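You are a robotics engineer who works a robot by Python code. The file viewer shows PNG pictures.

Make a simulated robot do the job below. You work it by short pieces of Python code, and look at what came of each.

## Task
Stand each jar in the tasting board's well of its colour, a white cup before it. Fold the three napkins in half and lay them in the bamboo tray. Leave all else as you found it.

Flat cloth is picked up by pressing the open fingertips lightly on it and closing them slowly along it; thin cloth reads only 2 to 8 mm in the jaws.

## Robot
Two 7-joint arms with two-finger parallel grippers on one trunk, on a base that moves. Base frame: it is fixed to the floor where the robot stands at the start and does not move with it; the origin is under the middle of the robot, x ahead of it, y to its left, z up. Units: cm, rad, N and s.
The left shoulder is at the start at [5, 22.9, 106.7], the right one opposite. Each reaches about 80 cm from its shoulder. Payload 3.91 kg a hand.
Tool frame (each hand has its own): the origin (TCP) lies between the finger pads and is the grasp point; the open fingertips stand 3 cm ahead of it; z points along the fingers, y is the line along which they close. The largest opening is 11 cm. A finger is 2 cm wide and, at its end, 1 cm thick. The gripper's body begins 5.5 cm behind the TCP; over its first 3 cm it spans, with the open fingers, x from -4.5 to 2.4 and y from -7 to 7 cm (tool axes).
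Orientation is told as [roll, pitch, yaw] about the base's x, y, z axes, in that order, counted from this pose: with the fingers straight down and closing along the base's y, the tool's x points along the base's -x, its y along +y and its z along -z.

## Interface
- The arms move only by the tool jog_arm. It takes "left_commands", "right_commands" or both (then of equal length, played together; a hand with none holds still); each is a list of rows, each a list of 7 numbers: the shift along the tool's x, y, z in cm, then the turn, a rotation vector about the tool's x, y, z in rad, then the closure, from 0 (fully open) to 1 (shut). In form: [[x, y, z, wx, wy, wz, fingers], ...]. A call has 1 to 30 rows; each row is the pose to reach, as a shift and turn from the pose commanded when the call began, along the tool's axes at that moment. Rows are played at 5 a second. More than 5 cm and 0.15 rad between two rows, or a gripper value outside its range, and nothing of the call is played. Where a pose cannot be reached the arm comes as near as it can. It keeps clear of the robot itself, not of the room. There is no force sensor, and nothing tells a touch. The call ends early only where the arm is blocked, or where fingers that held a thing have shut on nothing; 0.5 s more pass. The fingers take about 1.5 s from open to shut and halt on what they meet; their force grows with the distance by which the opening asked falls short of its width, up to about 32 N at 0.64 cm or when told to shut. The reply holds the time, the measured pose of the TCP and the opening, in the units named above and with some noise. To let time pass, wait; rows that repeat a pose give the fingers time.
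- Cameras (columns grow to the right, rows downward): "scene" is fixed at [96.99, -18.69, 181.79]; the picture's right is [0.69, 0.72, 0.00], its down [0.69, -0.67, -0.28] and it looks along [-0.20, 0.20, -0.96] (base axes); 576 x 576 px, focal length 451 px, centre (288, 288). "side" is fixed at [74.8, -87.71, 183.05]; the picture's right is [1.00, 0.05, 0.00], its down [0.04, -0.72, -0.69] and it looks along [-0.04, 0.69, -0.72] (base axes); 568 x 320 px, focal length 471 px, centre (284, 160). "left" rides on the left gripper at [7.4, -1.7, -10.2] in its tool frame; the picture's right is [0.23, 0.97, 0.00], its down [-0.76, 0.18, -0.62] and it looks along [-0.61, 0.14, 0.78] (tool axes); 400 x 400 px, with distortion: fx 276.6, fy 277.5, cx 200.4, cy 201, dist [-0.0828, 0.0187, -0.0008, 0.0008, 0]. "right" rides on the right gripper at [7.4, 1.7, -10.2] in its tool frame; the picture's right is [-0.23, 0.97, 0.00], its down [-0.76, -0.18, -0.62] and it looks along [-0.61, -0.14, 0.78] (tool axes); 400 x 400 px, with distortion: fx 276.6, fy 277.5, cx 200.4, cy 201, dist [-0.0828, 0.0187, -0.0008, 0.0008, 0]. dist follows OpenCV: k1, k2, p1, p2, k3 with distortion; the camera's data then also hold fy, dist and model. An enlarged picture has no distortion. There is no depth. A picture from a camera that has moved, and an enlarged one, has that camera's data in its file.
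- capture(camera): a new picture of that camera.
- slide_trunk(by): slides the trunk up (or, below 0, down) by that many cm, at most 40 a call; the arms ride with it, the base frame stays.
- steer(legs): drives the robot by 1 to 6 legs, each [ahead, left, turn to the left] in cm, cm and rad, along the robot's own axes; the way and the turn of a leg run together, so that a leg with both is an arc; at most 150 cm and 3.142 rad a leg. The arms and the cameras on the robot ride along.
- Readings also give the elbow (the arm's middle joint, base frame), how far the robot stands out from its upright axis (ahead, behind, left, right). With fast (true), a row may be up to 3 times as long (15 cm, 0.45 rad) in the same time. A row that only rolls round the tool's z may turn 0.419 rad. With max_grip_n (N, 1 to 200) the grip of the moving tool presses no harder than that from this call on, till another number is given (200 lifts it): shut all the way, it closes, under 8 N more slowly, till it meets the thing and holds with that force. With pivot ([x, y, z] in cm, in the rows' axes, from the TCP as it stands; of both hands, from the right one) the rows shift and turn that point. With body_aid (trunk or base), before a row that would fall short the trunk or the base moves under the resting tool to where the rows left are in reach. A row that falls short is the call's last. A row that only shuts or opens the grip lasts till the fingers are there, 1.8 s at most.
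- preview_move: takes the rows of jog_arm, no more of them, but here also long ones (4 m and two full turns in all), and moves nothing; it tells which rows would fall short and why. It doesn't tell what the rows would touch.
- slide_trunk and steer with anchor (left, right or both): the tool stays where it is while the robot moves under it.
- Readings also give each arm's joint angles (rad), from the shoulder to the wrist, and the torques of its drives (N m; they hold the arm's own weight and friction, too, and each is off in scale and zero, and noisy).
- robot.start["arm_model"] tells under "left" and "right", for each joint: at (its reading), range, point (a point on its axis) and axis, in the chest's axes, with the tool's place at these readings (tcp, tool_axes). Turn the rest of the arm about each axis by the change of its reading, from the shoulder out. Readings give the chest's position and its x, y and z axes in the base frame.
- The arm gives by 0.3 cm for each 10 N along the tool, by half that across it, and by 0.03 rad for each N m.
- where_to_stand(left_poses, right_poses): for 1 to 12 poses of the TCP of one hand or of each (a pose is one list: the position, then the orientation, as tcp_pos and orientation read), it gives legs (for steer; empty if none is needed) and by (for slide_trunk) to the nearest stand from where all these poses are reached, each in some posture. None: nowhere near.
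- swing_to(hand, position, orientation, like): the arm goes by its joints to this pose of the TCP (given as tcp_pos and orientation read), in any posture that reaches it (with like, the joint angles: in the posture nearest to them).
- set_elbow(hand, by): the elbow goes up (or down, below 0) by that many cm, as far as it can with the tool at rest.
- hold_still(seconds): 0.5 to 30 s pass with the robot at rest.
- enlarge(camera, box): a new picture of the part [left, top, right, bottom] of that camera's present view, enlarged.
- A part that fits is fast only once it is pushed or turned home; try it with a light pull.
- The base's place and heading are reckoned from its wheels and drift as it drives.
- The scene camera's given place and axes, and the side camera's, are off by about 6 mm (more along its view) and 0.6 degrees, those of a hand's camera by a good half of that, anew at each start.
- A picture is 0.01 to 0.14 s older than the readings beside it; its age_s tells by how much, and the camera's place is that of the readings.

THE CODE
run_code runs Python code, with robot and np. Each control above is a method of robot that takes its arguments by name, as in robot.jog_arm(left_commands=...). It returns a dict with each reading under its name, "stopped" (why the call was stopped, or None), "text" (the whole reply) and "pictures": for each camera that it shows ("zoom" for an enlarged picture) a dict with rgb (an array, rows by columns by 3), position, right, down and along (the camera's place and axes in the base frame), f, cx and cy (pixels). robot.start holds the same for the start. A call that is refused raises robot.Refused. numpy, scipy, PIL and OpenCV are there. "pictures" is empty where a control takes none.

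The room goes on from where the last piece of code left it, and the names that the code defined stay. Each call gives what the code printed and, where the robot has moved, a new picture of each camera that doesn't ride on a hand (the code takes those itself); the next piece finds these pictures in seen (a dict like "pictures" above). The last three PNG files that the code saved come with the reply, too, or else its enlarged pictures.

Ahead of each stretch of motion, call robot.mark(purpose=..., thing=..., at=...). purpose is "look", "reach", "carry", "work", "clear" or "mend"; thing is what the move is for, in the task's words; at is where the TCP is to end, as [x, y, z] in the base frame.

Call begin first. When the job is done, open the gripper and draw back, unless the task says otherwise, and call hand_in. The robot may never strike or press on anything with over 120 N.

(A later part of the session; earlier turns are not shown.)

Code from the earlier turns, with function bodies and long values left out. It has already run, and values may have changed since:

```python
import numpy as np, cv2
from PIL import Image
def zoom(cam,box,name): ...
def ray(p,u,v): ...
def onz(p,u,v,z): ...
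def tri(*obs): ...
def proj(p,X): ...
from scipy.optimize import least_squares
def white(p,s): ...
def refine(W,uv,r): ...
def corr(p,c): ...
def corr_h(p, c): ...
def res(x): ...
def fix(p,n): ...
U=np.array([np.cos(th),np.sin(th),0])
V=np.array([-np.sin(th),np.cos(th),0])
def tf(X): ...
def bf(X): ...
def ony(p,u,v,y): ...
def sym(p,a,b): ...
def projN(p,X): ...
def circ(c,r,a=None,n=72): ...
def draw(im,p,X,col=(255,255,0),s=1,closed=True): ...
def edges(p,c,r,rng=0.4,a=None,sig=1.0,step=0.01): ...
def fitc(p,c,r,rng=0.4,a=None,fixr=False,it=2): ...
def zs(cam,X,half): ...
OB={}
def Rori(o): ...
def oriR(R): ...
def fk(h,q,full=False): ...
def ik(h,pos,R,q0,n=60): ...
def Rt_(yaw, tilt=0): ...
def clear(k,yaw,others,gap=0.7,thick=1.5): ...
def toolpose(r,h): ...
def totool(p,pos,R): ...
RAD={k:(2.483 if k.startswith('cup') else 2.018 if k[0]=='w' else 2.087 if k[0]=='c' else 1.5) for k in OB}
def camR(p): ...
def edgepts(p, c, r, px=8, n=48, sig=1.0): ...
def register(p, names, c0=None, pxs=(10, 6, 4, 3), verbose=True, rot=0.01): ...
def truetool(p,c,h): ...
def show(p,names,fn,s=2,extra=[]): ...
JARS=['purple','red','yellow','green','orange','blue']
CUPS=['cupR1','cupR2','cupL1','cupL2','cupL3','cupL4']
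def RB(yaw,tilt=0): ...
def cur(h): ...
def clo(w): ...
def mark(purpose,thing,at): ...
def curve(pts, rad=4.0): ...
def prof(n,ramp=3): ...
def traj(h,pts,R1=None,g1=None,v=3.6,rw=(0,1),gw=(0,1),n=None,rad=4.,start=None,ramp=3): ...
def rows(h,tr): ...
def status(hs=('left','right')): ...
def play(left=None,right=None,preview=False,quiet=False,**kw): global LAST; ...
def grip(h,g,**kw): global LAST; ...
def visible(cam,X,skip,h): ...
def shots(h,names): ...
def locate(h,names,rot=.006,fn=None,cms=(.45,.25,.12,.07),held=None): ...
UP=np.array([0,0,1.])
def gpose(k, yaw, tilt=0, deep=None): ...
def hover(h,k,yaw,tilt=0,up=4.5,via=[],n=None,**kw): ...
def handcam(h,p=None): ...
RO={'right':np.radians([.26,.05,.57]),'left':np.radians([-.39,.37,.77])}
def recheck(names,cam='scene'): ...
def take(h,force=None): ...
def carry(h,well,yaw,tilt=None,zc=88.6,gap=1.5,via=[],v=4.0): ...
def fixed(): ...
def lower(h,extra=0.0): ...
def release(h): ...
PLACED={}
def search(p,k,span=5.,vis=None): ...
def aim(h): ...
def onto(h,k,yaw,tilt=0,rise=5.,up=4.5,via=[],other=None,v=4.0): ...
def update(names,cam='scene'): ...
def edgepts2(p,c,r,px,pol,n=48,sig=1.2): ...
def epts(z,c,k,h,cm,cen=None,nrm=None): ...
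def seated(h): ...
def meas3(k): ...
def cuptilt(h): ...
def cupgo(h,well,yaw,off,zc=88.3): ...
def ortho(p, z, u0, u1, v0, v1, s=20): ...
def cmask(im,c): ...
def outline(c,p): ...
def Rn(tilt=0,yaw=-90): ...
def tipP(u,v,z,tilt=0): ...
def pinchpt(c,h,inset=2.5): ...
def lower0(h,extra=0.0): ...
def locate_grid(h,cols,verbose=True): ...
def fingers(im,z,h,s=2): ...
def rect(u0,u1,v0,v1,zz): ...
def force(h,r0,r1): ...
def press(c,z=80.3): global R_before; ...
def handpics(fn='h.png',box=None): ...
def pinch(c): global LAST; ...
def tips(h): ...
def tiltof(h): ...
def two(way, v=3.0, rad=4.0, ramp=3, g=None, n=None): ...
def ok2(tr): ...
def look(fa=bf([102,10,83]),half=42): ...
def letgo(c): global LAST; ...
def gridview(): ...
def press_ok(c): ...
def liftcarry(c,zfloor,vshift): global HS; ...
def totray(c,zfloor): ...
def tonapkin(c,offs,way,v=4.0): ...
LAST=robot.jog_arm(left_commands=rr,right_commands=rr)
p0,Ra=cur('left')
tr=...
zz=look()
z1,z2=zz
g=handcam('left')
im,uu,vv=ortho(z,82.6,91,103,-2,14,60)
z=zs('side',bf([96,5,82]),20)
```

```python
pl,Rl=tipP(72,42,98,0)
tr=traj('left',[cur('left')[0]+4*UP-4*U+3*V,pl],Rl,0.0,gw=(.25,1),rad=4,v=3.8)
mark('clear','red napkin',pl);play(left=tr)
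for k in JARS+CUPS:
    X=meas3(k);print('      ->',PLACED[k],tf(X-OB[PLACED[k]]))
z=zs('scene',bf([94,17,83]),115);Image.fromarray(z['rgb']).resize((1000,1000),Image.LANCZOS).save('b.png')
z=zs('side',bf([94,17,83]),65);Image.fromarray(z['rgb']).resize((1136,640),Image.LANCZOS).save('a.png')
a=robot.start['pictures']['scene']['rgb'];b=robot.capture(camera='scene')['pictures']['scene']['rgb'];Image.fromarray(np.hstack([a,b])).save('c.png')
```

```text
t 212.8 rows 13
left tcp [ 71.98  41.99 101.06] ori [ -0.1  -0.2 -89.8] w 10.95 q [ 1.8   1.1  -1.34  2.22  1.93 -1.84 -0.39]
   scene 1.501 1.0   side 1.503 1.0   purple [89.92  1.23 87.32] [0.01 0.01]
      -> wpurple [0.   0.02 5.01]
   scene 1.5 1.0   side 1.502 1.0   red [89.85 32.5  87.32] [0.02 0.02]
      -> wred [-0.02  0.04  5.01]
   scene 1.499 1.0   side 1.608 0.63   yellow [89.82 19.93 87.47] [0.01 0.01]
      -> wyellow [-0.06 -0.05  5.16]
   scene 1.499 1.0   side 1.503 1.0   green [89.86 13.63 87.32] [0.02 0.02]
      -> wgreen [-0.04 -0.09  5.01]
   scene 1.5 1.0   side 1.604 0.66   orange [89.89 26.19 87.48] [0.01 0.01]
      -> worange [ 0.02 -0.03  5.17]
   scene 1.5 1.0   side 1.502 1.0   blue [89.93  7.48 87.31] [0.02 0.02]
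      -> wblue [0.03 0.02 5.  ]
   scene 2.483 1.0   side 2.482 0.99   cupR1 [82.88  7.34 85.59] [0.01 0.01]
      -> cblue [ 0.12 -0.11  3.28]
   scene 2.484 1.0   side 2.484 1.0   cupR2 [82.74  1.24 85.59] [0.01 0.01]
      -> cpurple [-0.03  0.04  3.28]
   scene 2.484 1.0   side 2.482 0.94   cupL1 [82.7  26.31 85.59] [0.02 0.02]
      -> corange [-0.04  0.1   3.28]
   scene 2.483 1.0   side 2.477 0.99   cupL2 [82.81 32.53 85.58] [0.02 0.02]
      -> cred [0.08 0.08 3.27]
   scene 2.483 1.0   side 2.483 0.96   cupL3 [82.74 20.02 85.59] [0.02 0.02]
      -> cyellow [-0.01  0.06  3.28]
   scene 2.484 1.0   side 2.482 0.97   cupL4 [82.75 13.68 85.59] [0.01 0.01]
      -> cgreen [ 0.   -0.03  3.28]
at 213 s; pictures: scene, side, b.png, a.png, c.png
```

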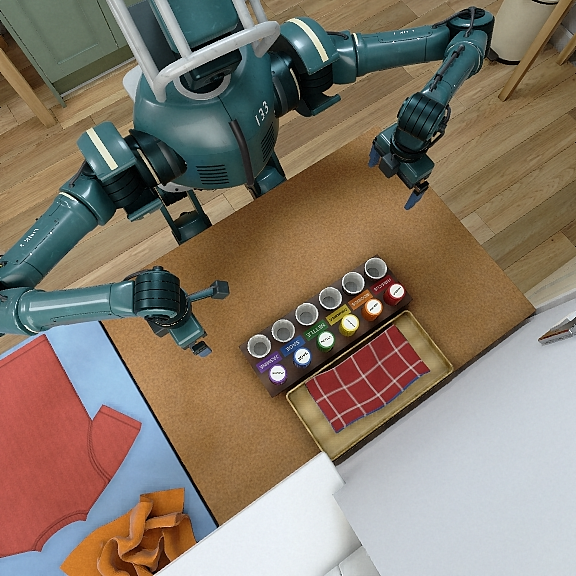

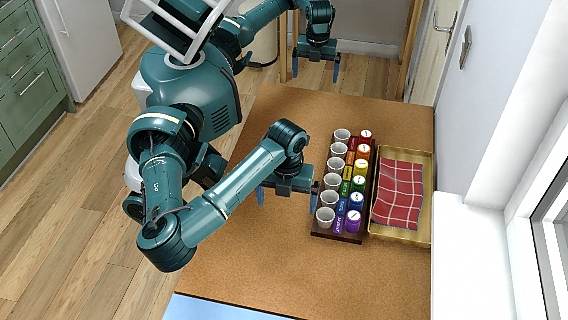

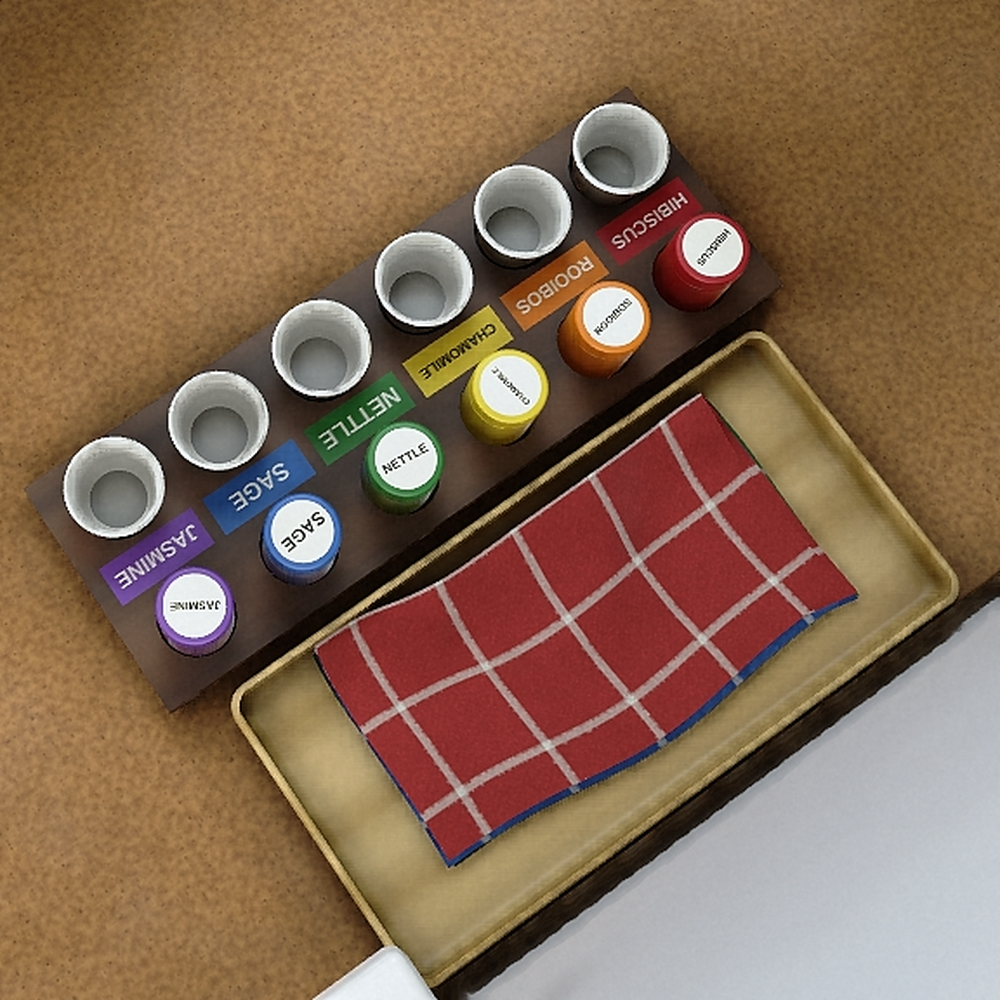

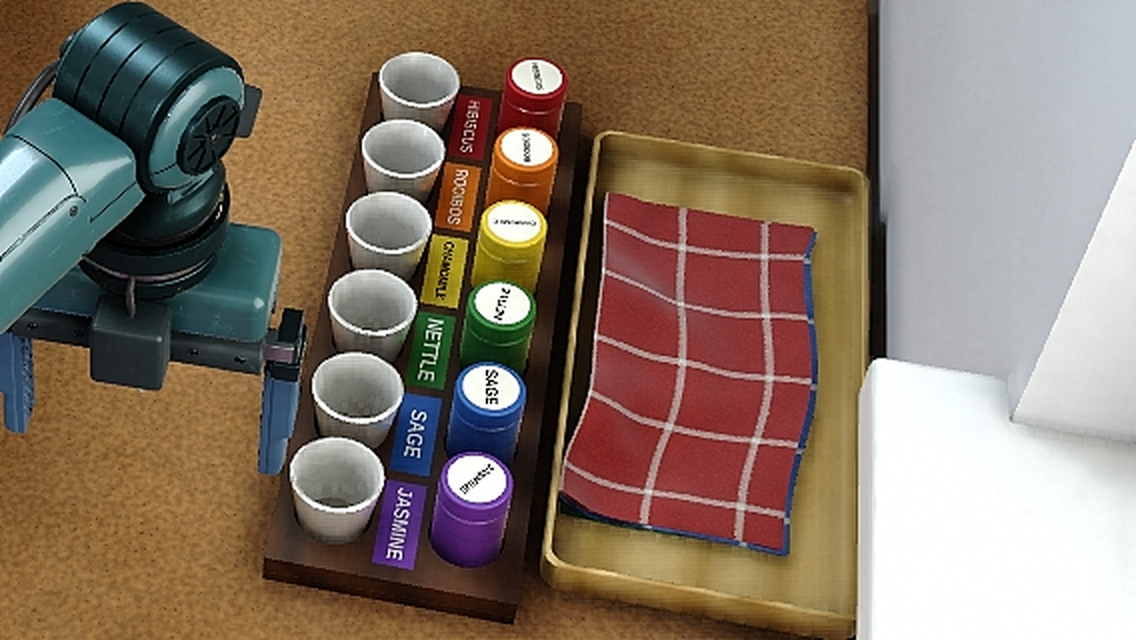

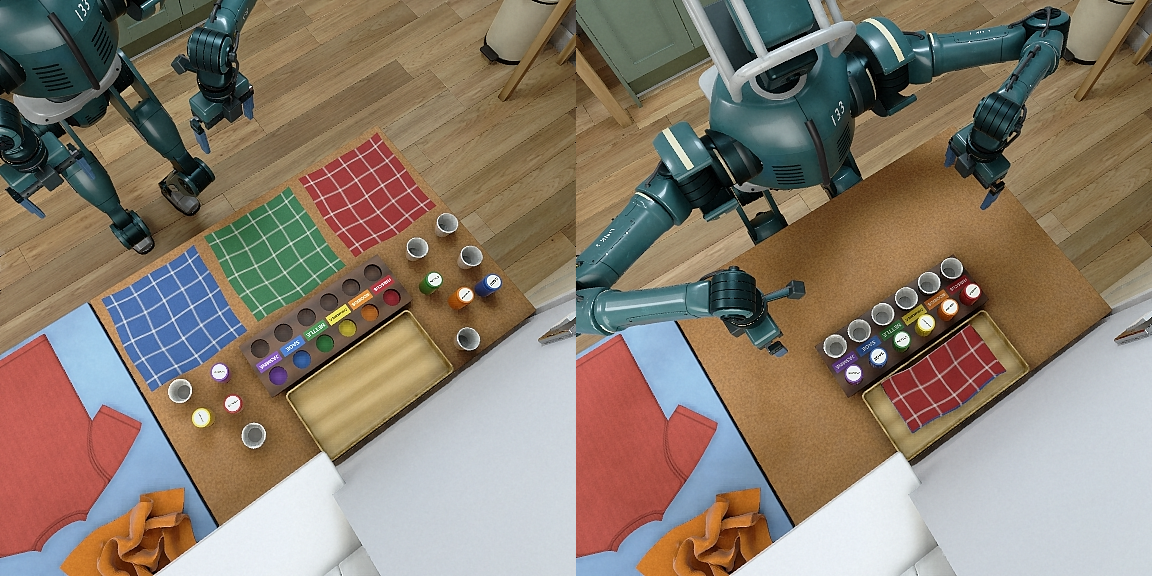

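```python
def fitw(z,k):
    z=dict(z);z['_I']=cv2.GaussianBlur(z['rgb'].min(2).astype(np.float32),(0,0),1.3);c=OB[k].copy();r=RAD[k]
    for px in(8,5,3):
        e=edgepts2(z,c,r,px,-1)
        s=least_squares(lambda x:((projN(z,circ([x[0],x[1],c[2]],x[2],e[:,4]))-e[:,:2])*e[:,2:4]).sum(1),[c[0],c[1],r],loss='cauchy');c[:2]=s.x[:2];r=s.x[2]
    return c,r
ims=[]
for k in('yellow','orange'):
    o=[]
    for cam in('scene','side'):
        z=zs(cam,OB[k],48 if cam=='scene' else 27);c,r=fitw(z,k);o.append((z,*proj(z,c)));print(cam,round(r,3),end=' ')
    print(k,tf(tri(*o)[0]))
z=zs('scene',OB['orange'],30);Image.fromarray(z['rgb']).resize((800,800),Image.LANCZOS).save('a.png')
```

```text
scene 1.5 side 1.498 yellow [89.82 19.97 87.31]
scene 1.501 side 1.502 orange [89.89 26.24 87.31]
at 213 s; pictures: a.png
```

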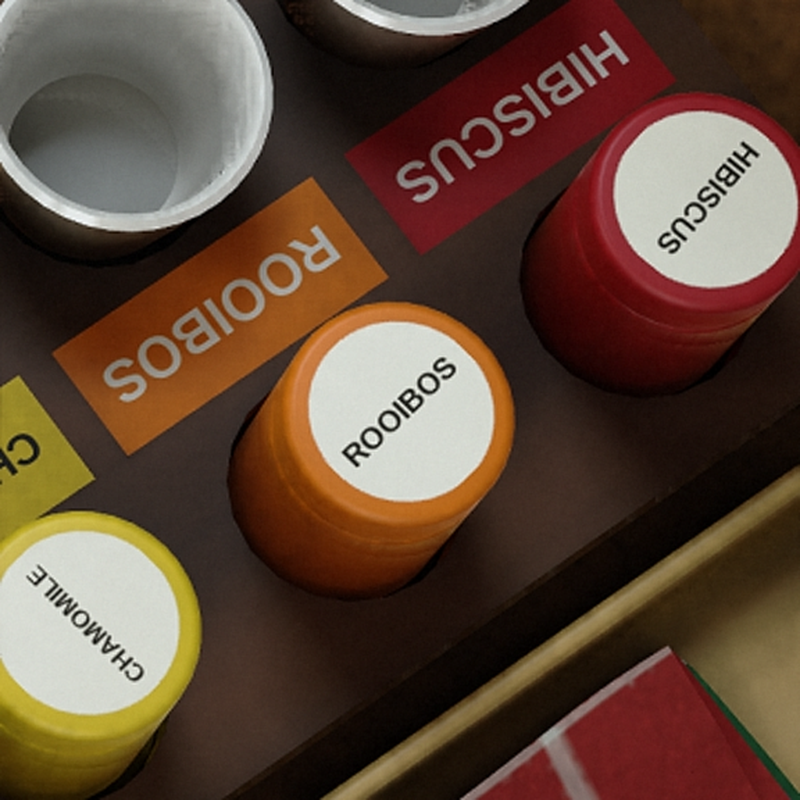

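Request:
hand_in()

```text
Handed in.
```

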